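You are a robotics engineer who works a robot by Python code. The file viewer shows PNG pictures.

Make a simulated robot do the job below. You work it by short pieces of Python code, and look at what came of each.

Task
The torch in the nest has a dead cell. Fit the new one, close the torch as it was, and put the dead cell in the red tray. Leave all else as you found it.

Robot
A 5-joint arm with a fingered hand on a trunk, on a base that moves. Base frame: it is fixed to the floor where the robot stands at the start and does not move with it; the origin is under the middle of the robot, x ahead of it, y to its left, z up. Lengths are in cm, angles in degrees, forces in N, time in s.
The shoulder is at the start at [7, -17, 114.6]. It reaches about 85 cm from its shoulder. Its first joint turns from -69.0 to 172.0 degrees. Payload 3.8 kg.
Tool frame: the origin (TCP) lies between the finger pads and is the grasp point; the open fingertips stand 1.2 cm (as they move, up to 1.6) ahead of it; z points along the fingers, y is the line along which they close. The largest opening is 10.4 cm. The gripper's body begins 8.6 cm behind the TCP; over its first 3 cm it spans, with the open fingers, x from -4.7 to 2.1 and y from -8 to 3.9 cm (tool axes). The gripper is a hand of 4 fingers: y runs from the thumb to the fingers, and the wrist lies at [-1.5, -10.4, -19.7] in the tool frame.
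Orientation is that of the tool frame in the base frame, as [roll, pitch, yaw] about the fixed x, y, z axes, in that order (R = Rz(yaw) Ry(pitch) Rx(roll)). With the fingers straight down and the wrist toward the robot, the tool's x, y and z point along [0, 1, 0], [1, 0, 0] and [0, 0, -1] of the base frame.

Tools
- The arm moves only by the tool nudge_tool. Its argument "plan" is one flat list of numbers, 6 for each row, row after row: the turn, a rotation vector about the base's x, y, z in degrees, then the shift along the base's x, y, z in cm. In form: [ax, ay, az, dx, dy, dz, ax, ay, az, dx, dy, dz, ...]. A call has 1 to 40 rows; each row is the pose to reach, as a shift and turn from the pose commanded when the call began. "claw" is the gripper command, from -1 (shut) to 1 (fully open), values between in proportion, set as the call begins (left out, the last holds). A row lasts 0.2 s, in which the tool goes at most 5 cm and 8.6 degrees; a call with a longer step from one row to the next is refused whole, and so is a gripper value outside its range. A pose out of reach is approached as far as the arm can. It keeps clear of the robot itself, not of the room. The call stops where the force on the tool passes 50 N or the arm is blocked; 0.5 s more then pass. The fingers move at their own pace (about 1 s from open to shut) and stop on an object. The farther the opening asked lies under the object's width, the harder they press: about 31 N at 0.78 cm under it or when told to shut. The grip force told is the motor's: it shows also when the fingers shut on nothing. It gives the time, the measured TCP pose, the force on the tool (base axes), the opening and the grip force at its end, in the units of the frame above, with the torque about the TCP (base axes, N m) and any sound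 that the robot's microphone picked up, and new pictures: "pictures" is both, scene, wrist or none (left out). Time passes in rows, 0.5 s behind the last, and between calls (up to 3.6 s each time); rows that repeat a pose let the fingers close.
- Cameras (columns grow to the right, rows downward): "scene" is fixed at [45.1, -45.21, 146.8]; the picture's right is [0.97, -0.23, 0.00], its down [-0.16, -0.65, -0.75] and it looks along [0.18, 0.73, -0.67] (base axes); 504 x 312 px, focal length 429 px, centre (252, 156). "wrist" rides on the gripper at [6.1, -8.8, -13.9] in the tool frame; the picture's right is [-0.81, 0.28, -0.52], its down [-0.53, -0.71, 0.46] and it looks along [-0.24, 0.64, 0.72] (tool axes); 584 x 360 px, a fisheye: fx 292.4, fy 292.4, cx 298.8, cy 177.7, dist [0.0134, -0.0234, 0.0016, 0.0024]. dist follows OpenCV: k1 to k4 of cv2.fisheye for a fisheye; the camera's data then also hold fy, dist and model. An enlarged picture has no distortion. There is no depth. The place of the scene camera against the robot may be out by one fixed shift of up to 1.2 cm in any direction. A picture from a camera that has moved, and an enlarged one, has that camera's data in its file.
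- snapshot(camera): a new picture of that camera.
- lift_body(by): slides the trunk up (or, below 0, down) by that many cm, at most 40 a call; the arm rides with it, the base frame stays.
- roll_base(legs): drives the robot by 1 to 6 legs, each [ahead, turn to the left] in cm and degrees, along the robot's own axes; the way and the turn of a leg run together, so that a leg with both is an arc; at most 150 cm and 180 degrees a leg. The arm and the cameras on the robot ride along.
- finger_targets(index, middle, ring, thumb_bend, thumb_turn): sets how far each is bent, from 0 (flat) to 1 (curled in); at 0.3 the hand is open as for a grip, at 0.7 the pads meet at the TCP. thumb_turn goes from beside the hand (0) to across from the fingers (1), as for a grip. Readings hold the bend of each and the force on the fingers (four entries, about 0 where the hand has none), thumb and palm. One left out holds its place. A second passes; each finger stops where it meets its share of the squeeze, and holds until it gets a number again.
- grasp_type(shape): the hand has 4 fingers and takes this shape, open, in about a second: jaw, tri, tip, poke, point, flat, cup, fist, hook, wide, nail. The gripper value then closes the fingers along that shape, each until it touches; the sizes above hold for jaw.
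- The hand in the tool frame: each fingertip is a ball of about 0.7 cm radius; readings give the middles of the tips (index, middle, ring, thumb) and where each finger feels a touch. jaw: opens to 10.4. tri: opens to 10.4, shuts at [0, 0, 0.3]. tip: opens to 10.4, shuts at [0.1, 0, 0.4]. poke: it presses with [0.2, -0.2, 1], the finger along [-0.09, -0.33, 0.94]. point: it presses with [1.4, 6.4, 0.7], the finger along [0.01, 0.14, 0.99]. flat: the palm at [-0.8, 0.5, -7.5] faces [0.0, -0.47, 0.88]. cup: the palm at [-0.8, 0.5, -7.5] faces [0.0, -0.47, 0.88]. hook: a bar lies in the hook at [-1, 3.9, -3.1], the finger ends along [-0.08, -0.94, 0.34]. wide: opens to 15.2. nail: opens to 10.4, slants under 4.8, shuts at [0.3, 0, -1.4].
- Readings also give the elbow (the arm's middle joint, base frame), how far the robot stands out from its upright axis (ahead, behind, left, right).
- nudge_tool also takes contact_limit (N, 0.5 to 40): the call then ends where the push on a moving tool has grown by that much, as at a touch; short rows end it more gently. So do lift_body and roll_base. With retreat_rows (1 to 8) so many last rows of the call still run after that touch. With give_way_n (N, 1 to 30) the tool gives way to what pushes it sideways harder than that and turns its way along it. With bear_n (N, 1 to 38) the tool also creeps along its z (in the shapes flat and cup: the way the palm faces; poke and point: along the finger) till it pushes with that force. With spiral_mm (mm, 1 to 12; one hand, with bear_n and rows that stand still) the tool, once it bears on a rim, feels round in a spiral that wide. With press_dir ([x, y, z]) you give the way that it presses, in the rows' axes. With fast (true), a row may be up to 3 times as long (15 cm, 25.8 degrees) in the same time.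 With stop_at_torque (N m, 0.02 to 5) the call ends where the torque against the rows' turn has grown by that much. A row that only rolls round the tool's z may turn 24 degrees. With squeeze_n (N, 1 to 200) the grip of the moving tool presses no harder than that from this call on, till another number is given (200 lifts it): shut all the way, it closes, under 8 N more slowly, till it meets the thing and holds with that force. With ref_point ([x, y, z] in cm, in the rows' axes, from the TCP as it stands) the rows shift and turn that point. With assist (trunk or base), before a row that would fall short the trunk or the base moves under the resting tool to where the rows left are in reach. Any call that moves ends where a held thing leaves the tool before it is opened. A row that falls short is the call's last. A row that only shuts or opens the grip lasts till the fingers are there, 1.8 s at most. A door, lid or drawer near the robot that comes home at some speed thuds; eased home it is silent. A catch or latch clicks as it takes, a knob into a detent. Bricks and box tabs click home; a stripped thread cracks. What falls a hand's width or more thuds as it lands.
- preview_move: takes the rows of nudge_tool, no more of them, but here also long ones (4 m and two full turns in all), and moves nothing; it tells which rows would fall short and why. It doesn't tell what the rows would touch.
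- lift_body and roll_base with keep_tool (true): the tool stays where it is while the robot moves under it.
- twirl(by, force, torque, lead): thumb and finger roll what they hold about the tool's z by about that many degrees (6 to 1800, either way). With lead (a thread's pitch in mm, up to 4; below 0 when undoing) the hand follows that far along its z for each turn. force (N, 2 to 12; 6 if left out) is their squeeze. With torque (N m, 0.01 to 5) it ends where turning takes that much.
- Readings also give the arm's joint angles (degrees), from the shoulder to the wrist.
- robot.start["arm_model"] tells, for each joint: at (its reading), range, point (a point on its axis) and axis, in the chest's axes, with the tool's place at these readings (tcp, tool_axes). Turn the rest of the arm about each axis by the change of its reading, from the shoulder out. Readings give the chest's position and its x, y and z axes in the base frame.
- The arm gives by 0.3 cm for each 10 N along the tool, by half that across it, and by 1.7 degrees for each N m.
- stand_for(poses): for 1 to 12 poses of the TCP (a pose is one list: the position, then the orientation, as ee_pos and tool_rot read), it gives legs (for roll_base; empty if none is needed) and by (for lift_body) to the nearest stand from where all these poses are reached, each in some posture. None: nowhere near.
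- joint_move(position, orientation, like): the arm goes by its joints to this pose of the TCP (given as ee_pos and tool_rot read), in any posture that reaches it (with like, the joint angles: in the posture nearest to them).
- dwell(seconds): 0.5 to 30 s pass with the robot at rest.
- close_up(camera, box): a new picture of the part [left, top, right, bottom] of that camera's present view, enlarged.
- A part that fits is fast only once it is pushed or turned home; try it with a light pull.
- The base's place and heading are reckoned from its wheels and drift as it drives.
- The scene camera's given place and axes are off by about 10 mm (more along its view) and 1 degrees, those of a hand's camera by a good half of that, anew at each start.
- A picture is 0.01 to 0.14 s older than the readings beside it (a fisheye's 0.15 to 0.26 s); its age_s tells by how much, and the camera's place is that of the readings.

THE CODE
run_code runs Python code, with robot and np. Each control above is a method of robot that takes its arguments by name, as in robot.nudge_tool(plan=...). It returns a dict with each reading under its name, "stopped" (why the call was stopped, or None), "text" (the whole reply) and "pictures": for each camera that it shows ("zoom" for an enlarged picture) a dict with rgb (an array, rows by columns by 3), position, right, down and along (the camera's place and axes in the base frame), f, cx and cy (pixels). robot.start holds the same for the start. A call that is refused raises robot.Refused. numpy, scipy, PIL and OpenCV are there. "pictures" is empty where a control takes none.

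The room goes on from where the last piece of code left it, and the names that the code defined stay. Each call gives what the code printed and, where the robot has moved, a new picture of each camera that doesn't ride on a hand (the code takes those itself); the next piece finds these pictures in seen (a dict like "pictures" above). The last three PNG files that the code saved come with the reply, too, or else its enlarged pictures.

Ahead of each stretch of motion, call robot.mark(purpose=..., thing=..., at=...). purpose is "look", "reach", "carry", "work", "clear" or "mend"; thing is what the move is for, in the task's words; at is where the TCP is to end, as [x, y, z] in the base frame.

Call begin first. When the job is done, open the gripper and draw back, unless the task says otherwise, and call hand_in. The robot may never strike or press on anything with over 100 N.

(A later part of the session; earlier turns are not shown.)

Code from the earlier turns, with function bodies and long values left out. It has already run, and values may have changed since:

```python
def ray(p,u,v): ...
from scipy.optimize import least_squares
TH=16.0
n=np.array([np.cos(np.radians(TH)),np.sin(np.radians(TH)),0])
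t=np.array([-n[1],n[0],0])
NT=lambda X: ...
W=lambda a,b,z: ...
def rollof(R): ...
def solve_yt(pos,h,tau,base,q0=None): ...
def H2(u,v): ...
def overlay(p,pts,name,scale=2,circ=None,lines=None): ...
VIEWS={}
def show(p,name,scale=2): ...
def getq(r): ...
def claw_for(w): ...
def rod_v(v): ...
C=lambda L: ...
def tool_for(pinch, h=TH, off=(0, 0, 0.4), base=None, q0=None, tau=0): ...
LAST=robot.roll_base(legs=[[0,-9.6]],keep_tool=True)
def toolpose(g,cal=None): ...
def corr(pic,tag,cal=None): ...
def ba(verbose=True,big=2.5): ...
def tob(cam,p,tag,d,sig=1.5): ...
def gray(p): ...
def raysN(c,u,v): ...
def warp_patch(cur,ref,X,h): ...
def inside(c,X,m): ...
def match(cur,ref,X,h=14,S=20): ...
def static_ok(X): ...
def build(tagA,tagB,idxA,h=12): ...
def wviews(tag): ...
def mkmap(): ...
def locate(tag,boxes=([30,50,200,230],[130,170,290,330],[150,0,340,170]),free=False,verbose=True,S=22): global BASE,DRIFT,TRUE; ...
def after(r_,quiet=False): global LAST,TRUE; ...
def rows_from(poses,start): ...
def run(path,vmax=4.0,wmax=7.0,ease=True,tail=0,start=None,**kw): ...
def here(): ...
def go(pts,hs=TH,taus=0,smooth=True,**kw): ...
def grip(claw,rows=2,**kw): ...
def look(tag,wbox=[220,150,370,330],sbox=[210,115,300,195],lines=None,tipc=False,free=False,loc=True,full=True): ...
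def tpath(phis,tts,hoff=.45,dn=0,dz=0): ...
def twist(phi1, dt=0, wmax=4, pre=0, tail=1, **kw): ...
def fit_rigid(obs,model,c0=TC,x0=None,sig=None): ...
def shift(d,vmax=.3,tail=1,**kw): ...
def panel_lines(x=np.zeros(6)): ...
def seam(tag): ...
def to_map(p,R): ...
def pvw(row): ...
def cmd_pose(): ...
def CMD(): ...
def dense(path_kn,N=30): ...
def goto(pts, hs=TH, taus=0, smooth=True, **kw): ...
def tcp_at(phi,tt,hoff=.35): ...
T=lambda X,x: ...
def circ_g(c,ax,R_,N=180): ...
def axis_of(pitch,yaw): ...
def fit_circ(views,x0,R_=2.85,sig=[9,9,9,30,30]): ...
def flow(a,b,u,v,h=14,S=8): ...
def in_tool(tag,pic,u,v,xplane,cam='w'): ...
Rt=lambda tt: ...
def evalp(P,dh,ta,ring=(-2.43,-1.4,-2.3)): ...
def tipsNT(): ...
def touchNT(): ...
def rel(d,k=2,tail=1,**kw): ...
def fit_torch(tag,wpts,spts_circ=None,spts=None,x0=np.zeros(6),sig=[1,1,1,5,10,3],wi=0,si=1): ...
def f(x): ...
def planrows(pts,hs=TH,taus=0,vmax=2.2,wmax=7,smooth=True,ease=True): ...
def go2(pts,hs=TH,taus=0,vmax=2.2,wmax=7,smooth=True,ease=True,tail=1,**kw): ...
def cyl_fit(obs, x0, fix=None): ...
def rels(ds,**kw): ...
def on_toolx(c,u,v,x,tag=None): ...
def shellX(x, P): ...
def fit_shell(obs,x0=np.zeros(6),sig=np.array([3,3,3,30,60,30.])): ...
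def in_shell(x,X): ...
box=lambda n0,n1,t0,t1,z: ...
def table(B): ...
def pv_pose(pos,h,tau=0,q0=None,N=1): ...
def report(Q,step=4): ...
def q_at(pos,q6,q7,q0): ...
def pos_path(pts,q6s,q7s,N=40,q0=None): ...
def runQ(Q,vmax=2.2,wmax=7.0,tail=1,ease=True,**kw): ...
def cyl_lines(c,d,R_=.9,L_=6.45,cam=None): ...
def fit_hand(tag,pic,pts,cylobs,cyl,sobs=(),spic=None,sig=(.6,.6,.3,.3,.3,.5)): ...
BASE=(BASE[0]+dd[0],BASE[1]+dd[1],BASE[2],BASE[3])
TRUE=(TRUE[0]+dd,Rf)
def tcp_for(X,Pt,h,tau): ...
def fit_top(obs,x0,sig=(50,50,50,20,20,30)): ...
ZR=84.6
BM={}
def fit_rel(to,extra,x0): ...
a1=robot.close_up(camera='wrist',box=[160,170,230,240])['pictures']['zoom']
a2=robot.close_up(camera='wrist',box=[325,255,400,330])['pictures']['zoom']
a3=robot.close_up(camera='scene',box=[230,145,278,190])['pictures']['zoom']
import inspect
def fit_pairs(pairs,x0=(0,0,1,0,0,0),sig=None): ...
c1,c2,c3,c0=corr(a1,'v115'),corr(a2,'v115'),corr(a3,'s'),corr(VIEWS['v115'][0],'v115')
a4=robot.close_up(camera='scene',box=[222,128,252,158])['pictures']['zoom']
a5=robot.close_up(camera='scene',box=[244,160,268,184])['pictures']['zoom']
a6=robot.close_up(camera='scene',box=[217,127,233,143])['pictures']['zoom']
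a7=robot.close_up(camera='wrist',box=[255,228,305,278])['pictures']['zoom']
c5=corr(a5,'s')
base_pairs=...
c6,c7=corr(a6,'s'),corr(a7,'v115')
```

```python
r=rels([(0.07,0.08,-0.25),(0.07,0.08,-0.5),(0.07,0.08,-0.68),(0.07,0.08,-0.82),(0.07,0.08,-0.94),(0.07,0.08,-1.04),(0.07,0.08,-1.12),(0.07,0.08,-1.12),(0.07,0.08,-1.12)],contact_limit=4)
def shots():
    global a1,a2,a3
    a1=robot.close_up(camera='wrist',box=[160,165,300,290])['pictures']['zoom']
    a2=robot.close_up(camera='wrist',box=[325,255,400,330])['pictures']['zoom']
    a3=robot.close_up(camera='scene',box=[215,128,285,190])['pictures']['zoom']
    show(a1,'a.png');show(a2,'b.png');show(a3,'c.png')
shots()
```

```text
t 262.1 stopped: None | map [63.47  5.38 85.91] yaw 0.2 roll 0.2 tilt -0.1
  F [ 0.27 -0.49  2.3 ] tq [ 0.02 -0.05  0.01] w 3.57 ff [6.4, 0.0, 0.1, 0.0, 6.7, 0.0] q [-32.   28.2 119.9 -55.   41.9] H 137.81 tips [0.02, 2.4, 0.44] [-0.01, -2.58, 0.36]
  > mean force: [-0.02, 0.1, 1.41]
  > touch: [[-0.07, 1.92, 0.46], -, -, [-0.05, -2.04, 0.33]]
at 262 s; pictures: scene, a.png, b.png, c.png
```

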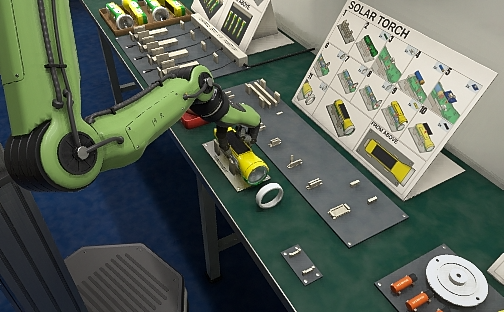

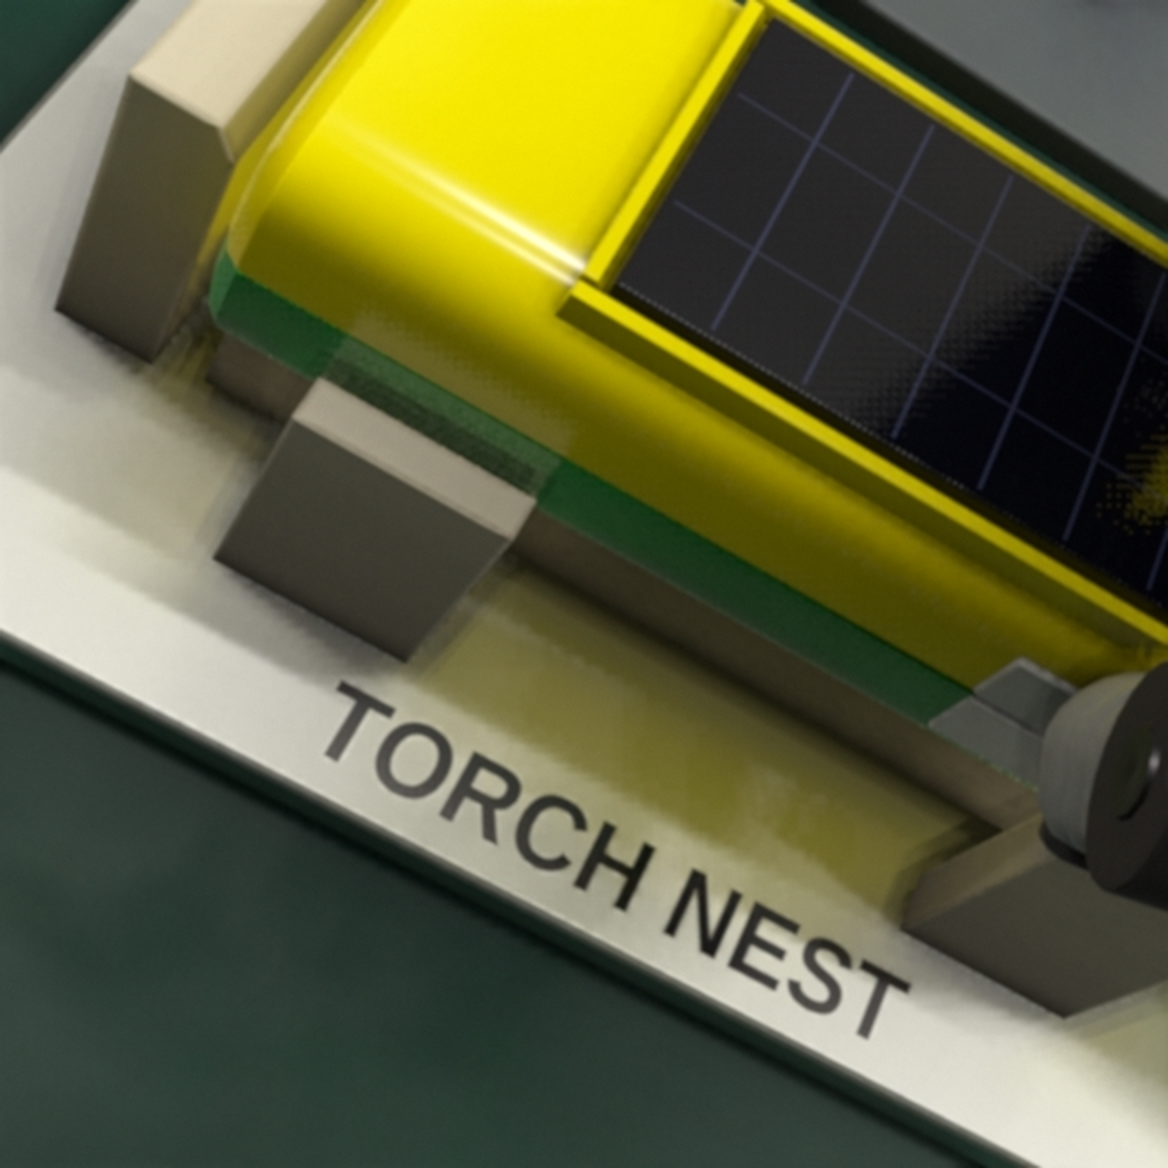

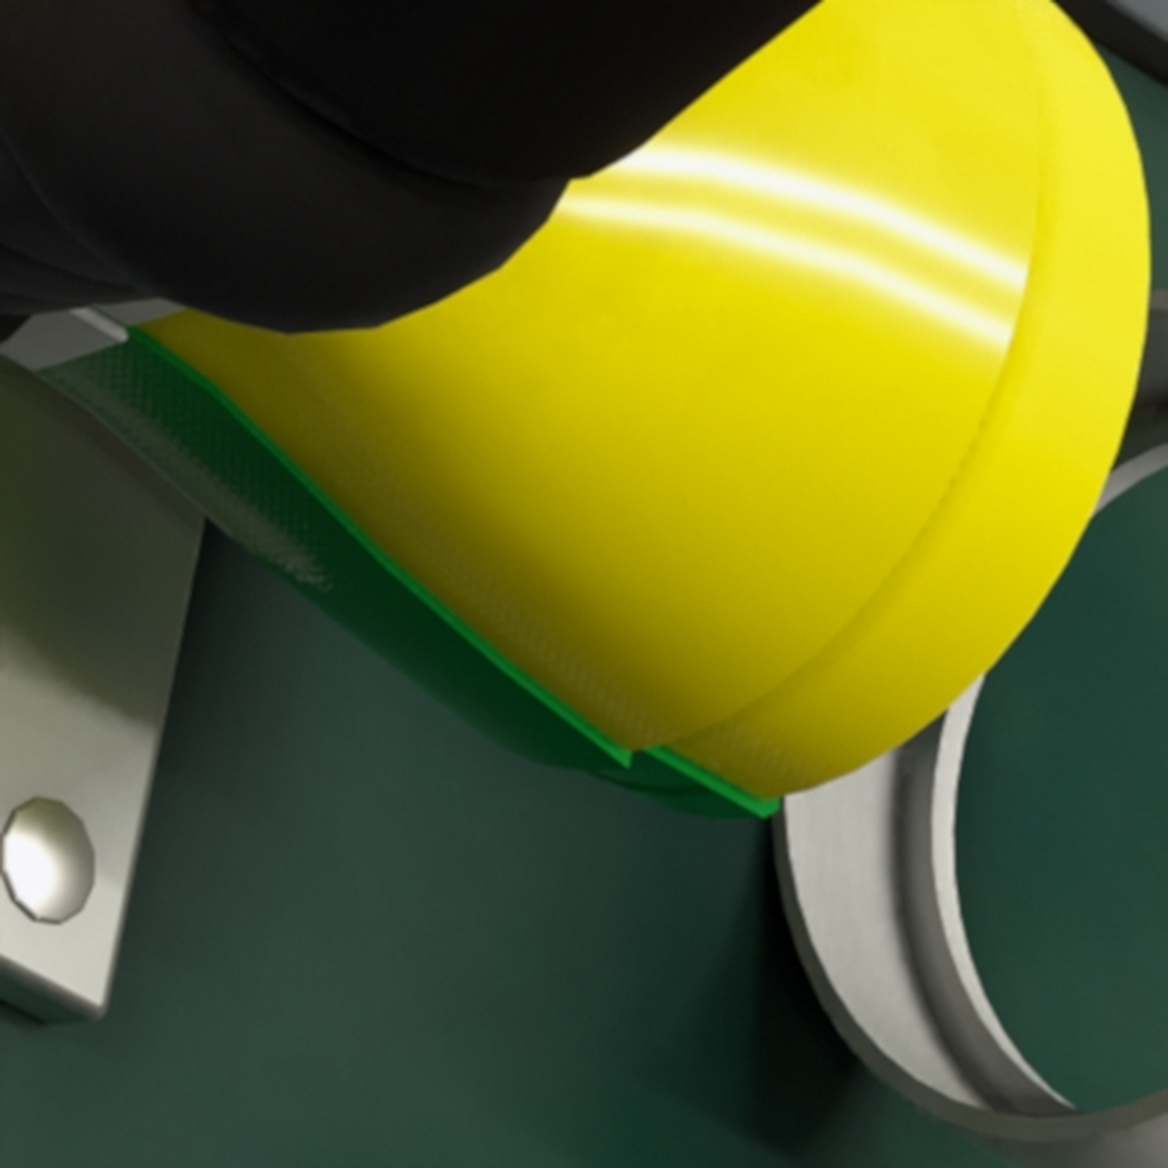

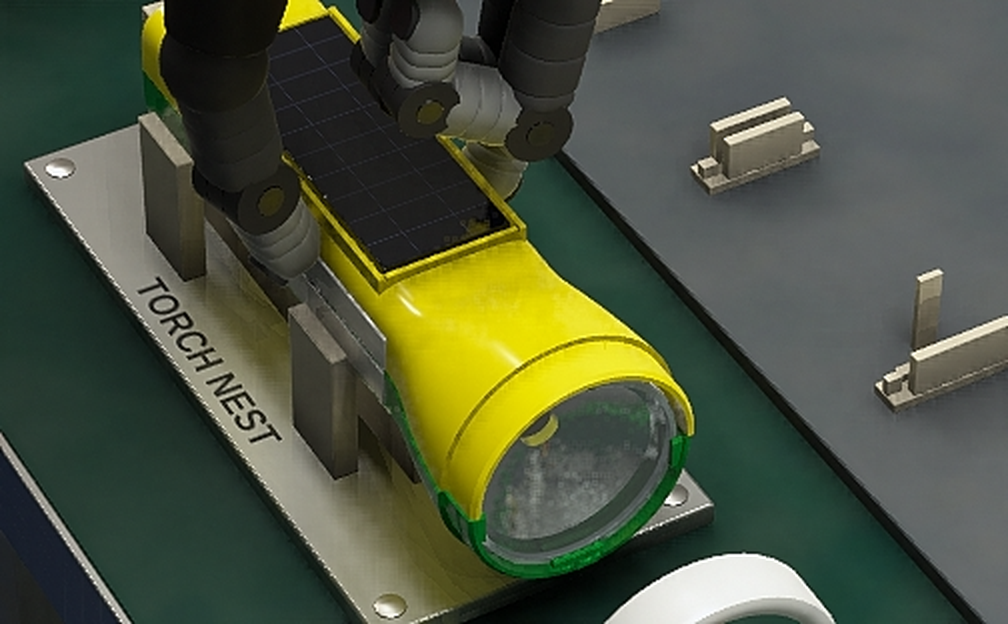

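```python
robot.mark(purpose='work',thing='top shell of the torch',at=[float(x) for x in W(63.35,5.38,85.5)])
r=rels([(-0.1,0,0),(-0.1,0,-0.05),(-0.1,0,-0.15),(-0.1,0,-0.25),(-0.1,0,-0.35),(-0.1,0,-0.45),(-0.1,0,-0.45),(-0.1,0,-0.45)],contact_limit=10)
shots()
```

```text
t 263.9 stopped: None | map [63.32  5.38 85.77] yaw 0.3 roll 0.4 tilt -0.3
  F [ 1.3  -1.62  7.9 ] tq [-0.02 -0.02 -0.02] w 3.63 ff [7.9, 0.0, 0.1, 0.0, 7.6, 0.0] q [-32.1  28.  119.6 -54.4  41.8] H 137.73 tips [0.02, 2.4, 0.44] [-0.07, -2.61, 0.26]
  > mean force: [0.88, -2.02, 9.64]
  > touch: [[-0.06, 2.07, 0.54], -, -, [-0.06, -1.99, 0.36]]
  > heard: snap
at 264 s; pictures: scene, a.png, b.png, c.png
```

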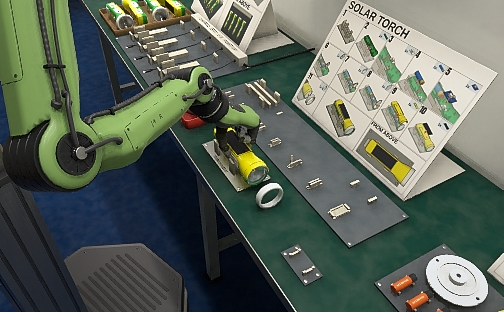

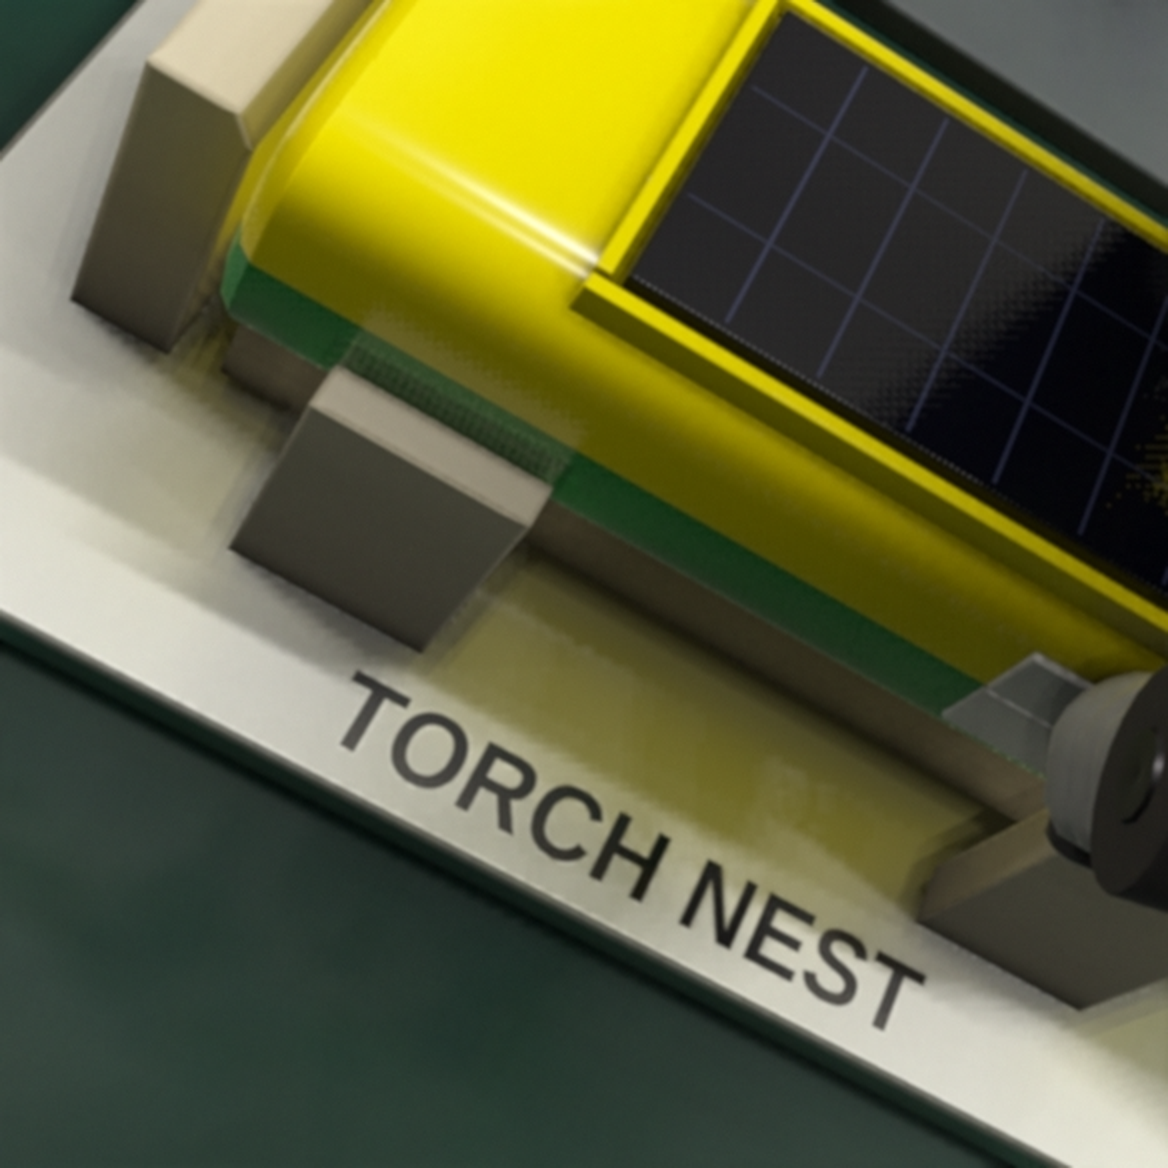

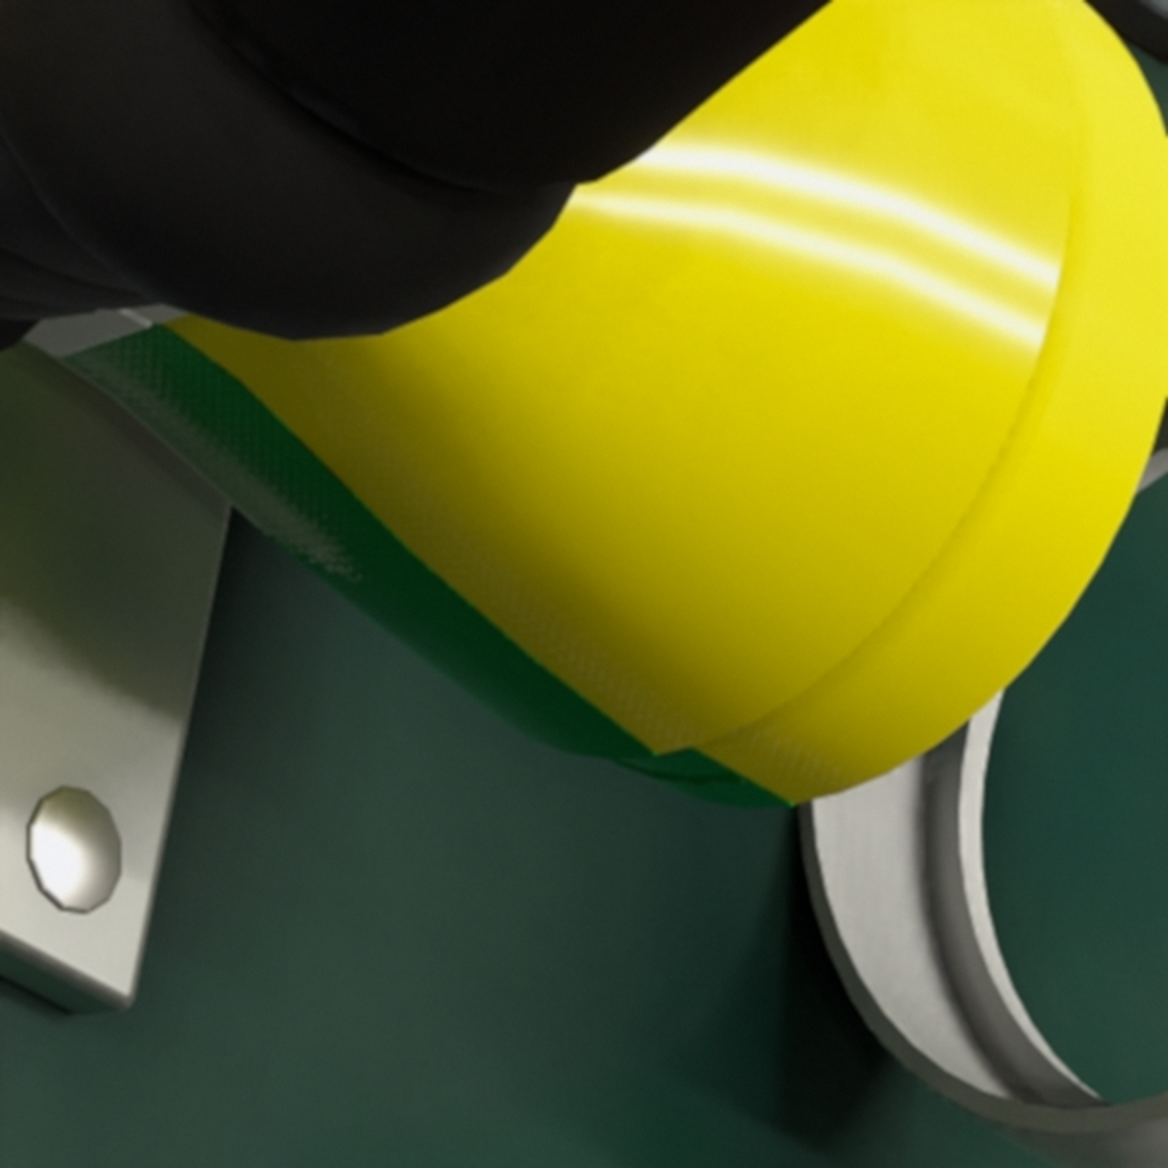

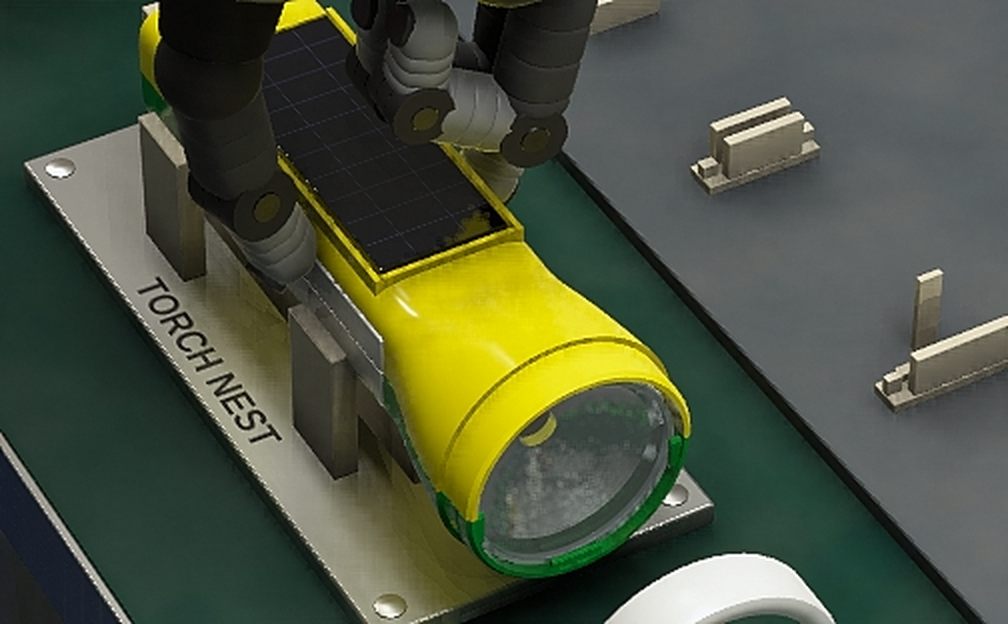

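```python
robot.mark(purpose='work',thing='top shell of the torch',at=[float(x) for x in W(63.4,5.5,86.25)])
r=rels([(0,0,0.25),(0.03,0.03,0.5),(0.06,0.1,0.72),(0.08,0.12,0.8),(0.08,0.12,0.8),(0.08,0.12,0.8),(0.08,0.12,0.8)])
shots()
```

```text
t 266.0 stopped: None | map [63.32  5.42 86.22] yaw 0.3 roll 0.2 tilt -0.1
  F [-0.29  0.81 -0.9 ] tq [-0.    0.02  0.  ] w 3.62 ff [6.3, 0.0, 0.1, 0.0, 6.0, 0.0] q [-32.2  28.3 120.6 -55.5  42. ] H 137.84 tips [0.02, 2.4, 0.44] [-0.02, -2.65, 0.29]
  > mean force: [-0.12, 0.08, -0.91]
  > touch: [[-0.01, 2.03, 0.38], -, -, [-0.02, -1.98, 0.26]]
at 266 s; pictures: scene, a.png, b.png, c.png
```

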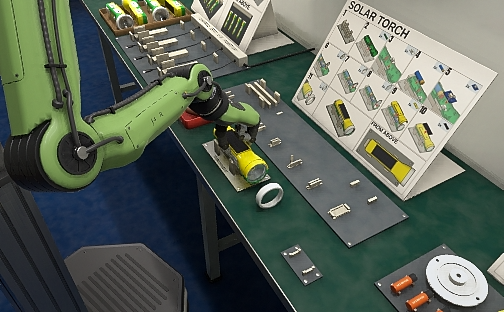

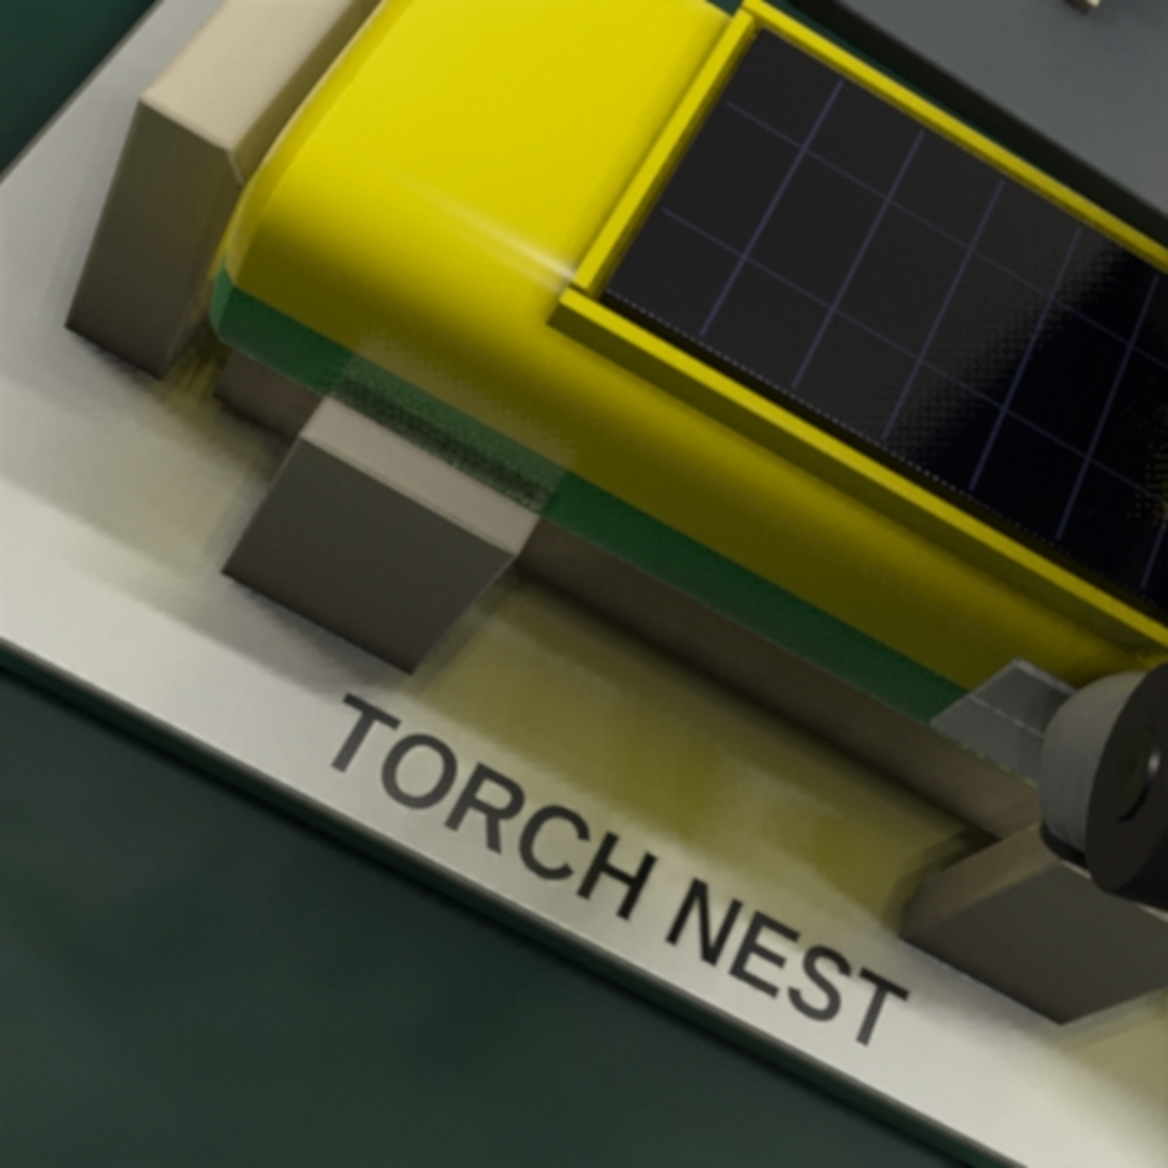

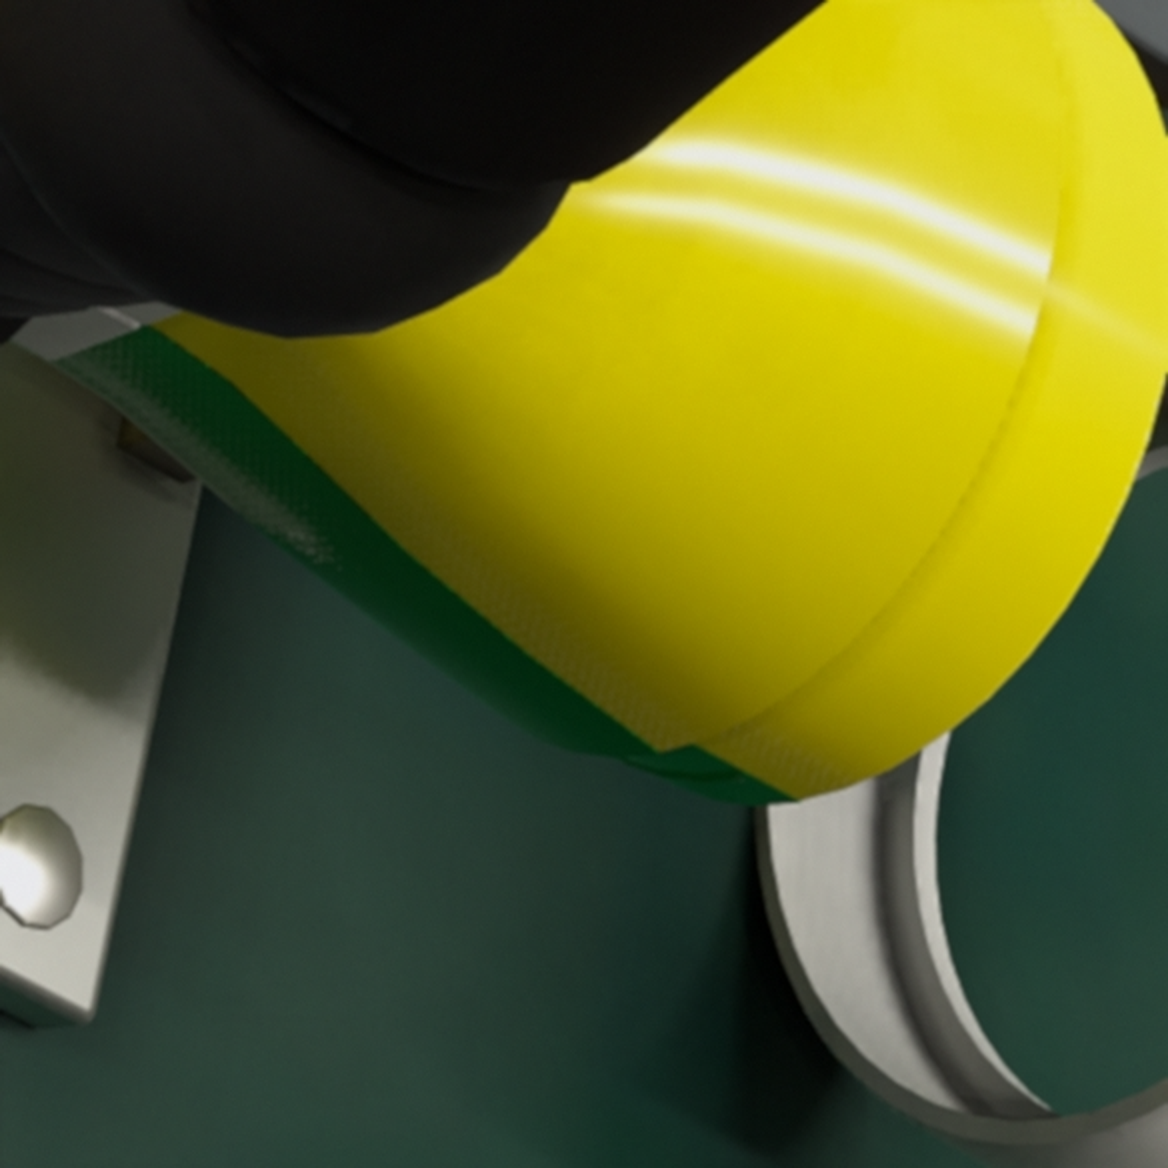

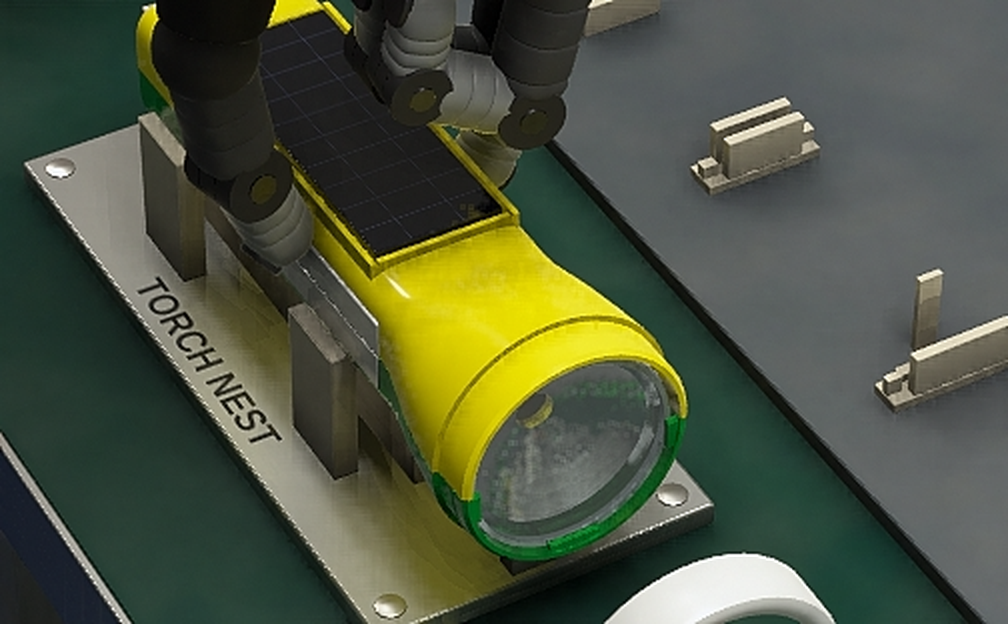

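```python
print(LAST['fingertips'],LAST['bend'])
locate2('v116')
r1=robot.close_up(camera='wrist',box=[355,265,440,345])['pictures']['zoom']
r2=robot.close_up(camera='scene',box=[248,178,292,212])['pictures']['zoom']
r3=robot.close_up(camera='scene',box=[215,110,275,155])['pictures']['zoom']
show(r1,'a.png');show(r2,'b.png')
pp,RR=TRUE
overlay(corr(r3,'s'),[],'c.png',circ=[(pp+RR@np.array(LAST['fingertips'][i]),.7) for i in range(4)])
```

```text
[[0.02, 2.4, 0.44], [-0.8, -0.15, -5.91], [-2.61, -0.33, -6.65], [-0.02, -2.65, 0.29]] [0.56, 1.0, 1.0, 0.56, 1.0]
locate v116 n 42 inl 42 med 0.36 corr [0.   0.08 0.06] [-0.03  0.04  0.12] -> NT [63.34  5.5  86.26] yaw 0.43 roll 0.23 tilt -0.09
at 266 s; pictures: a.png, b.png, c.png
```

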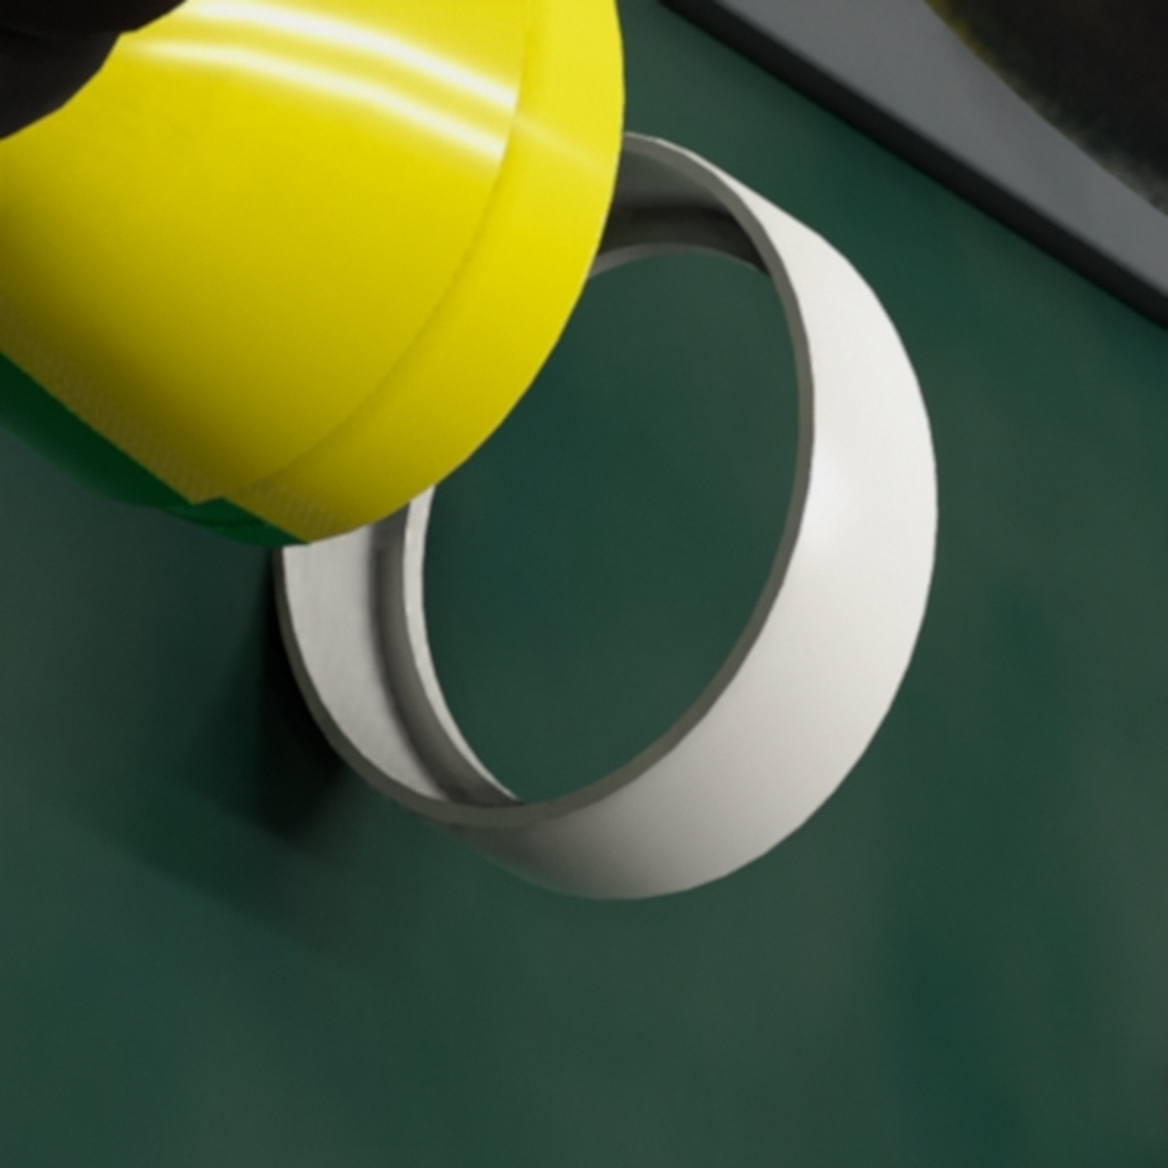

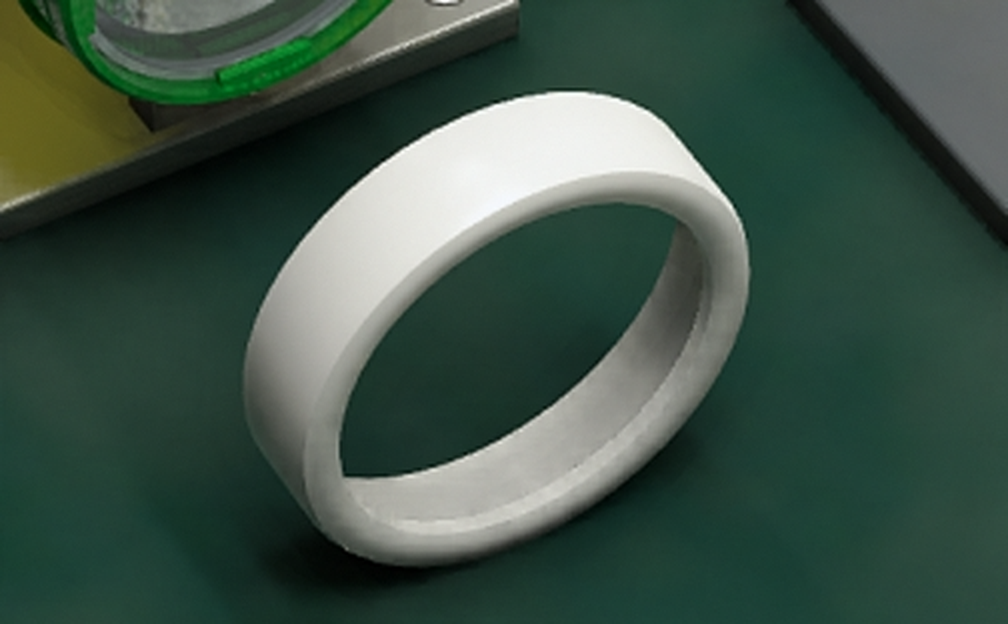

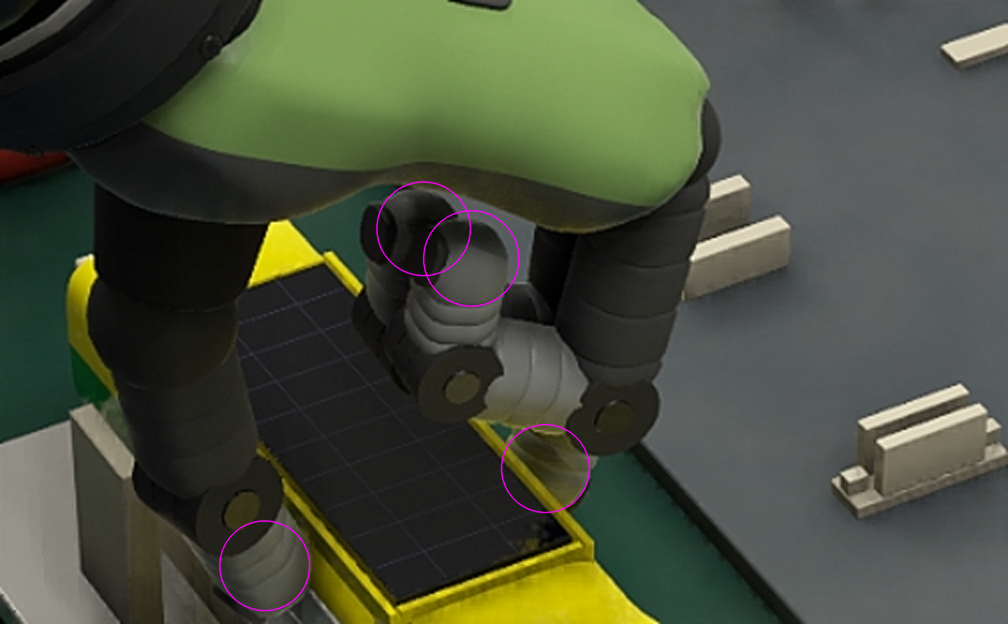

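```python
cr1,cr2,cr3=corr(r1,'v116'),corr(r2,'s'),corr(r3,'s')
print('ringDIP',on_toolx(cr3,460,385,-3.4),'ringPIP',on_toolx(cr3,615,415,-3.4),'midDIP',on_toolx(cr3,405,335,-1.6))
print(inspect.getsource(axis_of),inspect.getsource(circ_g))
back_w=[(275,570),(285,650),(320,730),(400,805),(500,828),(600,800),(700,720),(780,595),(813,440),(800,290),(750,195),(680,148)]
back_s=[(244,380),(260,310),(320,220),(420,137),(500,103),(570,91),(640,106)]
xr,e=fit_circ([(cr1,back_w),(cr2,back_s)],[63.3,-7.35,82.9,0,0]); print(xr,e)
print(fit_circ([(cr1,back_w)],[63.3,-7.35,82.9,0,0],sig=[9,9,.02,30,30]))
Cb=circ_g(W(*xr[:3]),axis_of(xr[3],xr[4]),2.85); ax_=axis_of(xr[3],xr[4]); print(NT(ax_))
s_=np.sign(ax_@t); L=[Cb,[X-s_*ax_*1.3 for X in Cb]]
overlay(cr1,[],'a.png',lines=L); overlay(cr2,[],'b.png',lines=L)
for pos in [(63.3,-8.05,83.5),(63.3,-8.05,85.2),(63.3,-5,85.2),(63.3,-2.6,85.2)]:
    for tau in (0,1,2): print(pos,tau,'%.1f'%solve_yt(W(*pos),TH,tau,BASE,getq(LAST))[2],solve_yt(W(*pos),TH,tau,BASE,getq(LAST))[0].round(1))
```

```text
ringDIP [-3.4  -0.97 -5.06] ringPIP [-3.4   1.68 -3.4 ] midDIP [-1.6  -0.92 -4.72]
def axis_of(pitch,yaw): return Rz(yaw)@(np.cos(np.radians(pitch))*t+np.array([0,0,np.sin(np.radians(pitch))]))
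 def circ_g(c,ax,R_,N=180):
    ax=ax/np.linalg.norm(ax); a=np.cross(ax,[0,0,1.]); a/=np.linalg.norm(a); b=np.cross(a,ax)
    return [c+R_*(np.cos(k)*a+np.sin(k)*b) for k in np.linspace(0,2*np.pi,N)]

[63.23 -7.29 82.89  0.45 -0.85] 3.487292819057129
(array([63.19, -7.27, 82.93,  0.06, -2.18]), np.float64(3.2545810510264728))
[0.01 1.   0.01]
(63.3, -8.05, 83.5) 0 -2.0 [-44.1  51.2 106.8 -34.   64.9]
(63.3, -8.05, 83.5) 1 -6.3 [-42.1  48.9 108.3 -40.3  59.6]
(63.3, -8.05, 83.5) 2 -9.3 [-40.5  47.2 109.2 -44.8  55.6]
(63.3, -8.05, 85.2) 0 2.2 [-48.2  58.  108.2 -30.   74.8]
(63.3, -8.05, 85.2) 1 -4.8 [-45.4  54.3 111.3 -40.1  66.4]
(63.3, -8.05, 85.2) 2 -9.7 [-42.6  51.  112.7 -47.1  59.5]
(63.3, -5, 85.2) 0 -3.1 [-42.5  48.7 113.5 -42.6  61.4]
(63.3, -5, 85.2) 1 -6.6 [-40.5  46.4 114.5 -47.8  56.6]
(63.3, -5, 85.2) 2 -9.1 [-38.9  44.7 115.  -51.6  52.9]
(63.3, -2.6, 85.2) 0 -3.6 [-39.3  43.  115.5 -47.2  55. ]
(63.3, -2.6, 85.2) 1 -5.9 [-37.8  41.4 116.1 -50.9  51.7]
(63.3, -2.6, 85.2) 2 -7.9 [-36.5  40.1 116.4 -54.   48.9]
at 266 s; pictures: a.png, b.png
```

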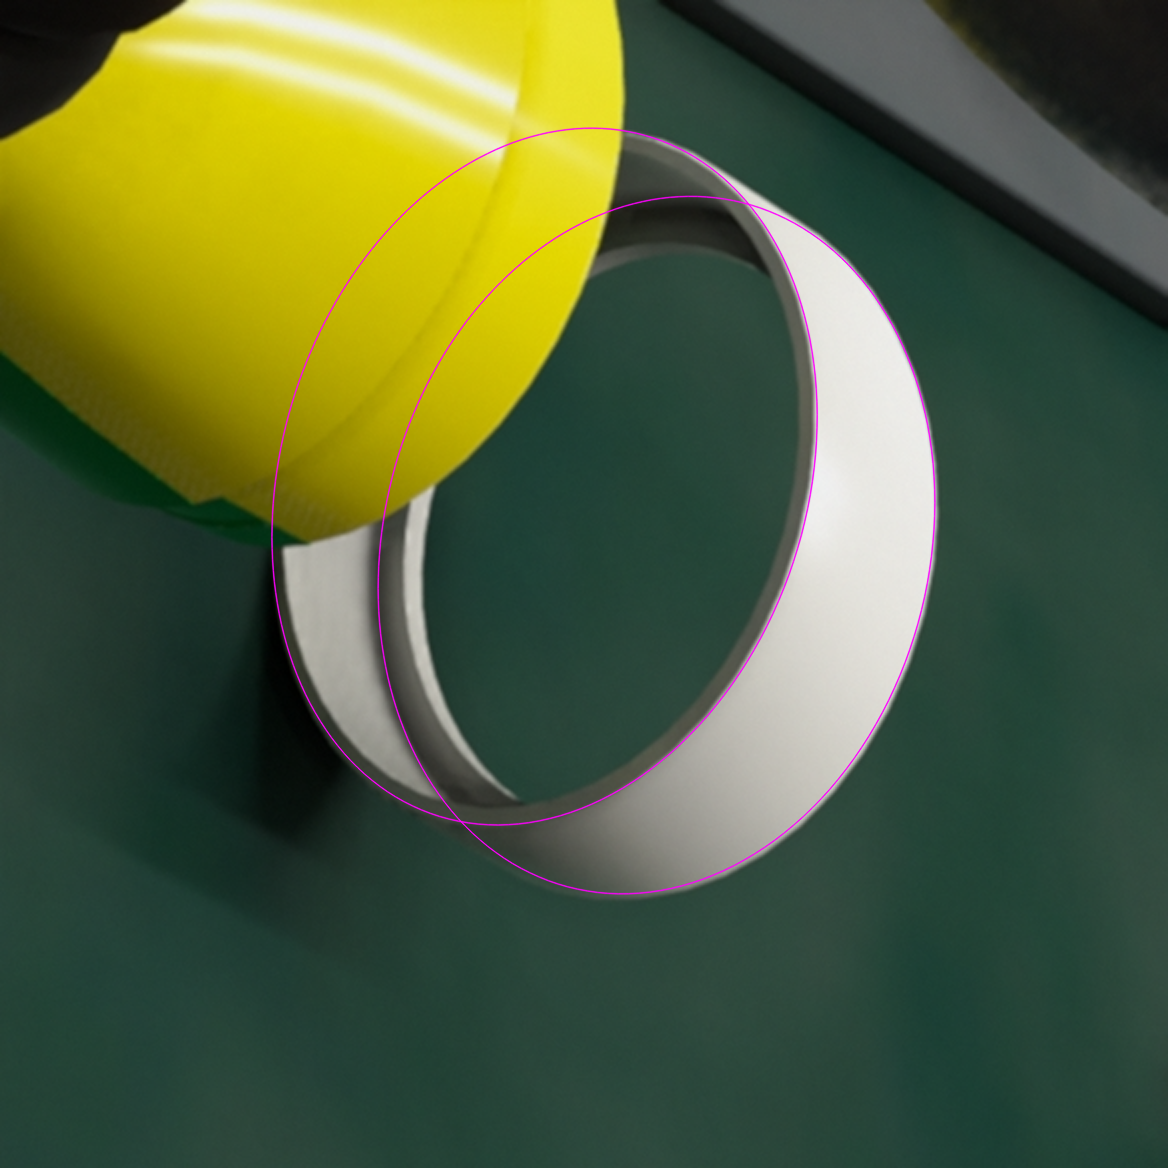

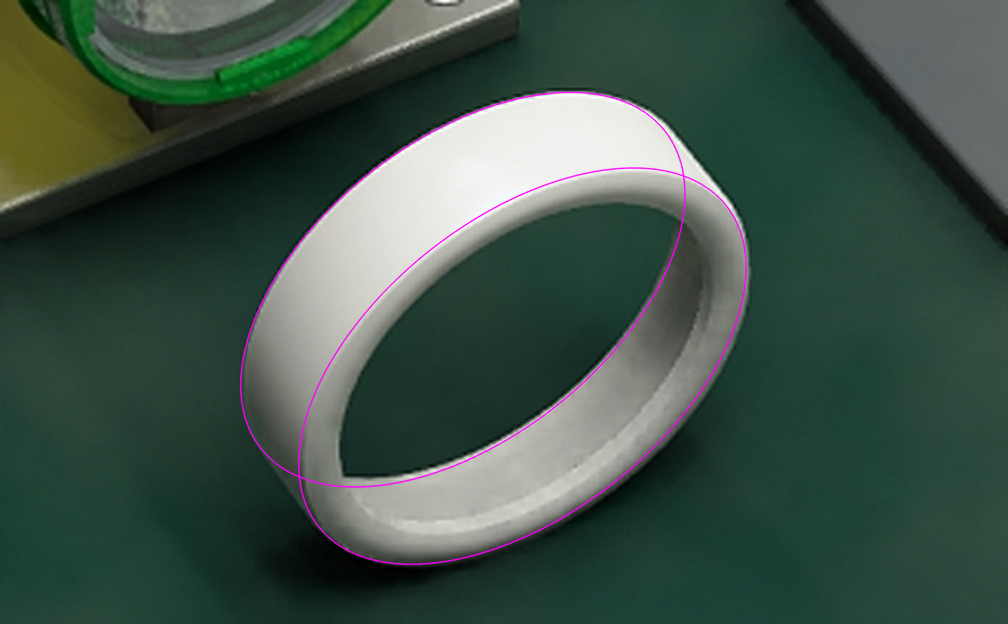

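```python
robot.mark(purpose='carry',thing='torch',at=[float(x) for x in W(63.44,5.6,85.95)])
r=rels([(0.08,0.08,-0.1),(0.1,0.1,-0.24),(0.1,0.1,-0.32)])
RC=W(63.22,-8.07,83.0)
qg,pg,Rg,e=tool_for(RC,TH-0.5,off=(0,0,.33),base=BASE,q0=getq(LAST),tau=1.5); print(NT(pg),rollof(Rg),qg.round(1))
robot.mark(purpose='clear',thing='torch',at=[float(x) for x in TRUE[0]])
r=grip(claw_for(7.4),rows=1)
robot.mark(purpose='reach',thing='white ring of the torch',at=[float(x) for x in pg])
r=go2([W(63.35,3.0,87.2),W(63.28,-3.5,87.8),W(63.24,-7.5,86.0),pg],hs=[TH+.2,TH,TH-.4,TH-.5],taus=[.2,1,1.5,1.5],vmax=1.8,tail=2,contact_limit=None) if False else go2([W(63.35,3.0,87.2),W(63.28,-3.5,87.8),W(63.24,-7.5,86.0),pg],hs=[TH+.2,TH,TH-.4,TH-.5],taus=[.2,1,1.5,1.5],vmax=1.8,tail=3)
assert r is not None
look('v117',wbox=[200,150,380,330],sbox=[230,150,310,215],loc=False,tipc=True)
```

```text
t 266.9 stopped: None | map [63.4   5.51 85.99] yaw 0.3 roll 0.3 tilt -0.1
  F [ 0.4  -0.43 -0.3 ] tq [-0.01  0.   -0.01] w 3.62 ff [6.1, 0.0, 0.0, 0.1, 6.3, 0.0] q [-32.   27.8 120.1 -55.2  41.6] H 137.85 tips [0.02, 2.4, 0.44] [-0.02, -2.65, 0.29]
  > touch: [[0.04, 1.86, 0.42], -, -, [0.05, -1.99, 0.27]]
[63.23 -8.03 83.33] -7.501541365073377 [-41.2  47.7 108.5 -42.4  57.8]
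t 268.4 stopped: None | map [63.42  5.49 86.  ] yaw 0.3 roll 0.3 tilt -0.1
  F [-0.21 -0.36  1.1 ] tq [ 0.01  0.02 -0.03] w 7.21 ff [0.0, 0.1, 0.0, 0.0, 0.0, 0.1] q [-32.   27.9 120.1 -55.2  41.6] H 137.84 tips [0.0, 4.41, 0.38] [-0.04, -4.4, 0.33]
  > mean force: [-0.15, -0.06, -0.09]
t 271.3 stopped: None | map [63.29 -8.   83.29] yaw -0.4 roll -7.7 tilt 1.5
  F [-0.19  0.06  0.6 ] tq [-0.02  0.06  0.  ] w 7.21 ff [0.0, 0.0, 0.0, 0.0, 0.0, 0.1] q [-40.8  47.3 108.1 -42.4  57.1] H 137.84 tips [0.0, 4.41, 0.38] [-0.04, -4.4, 0.33]
  > mean force: [-0.11, -0.11, 0.14]
  aim [63.23 -8.03 83.33] roll -7.5
at 271 s; pictures: scene, a.png, b.png, c.png
```

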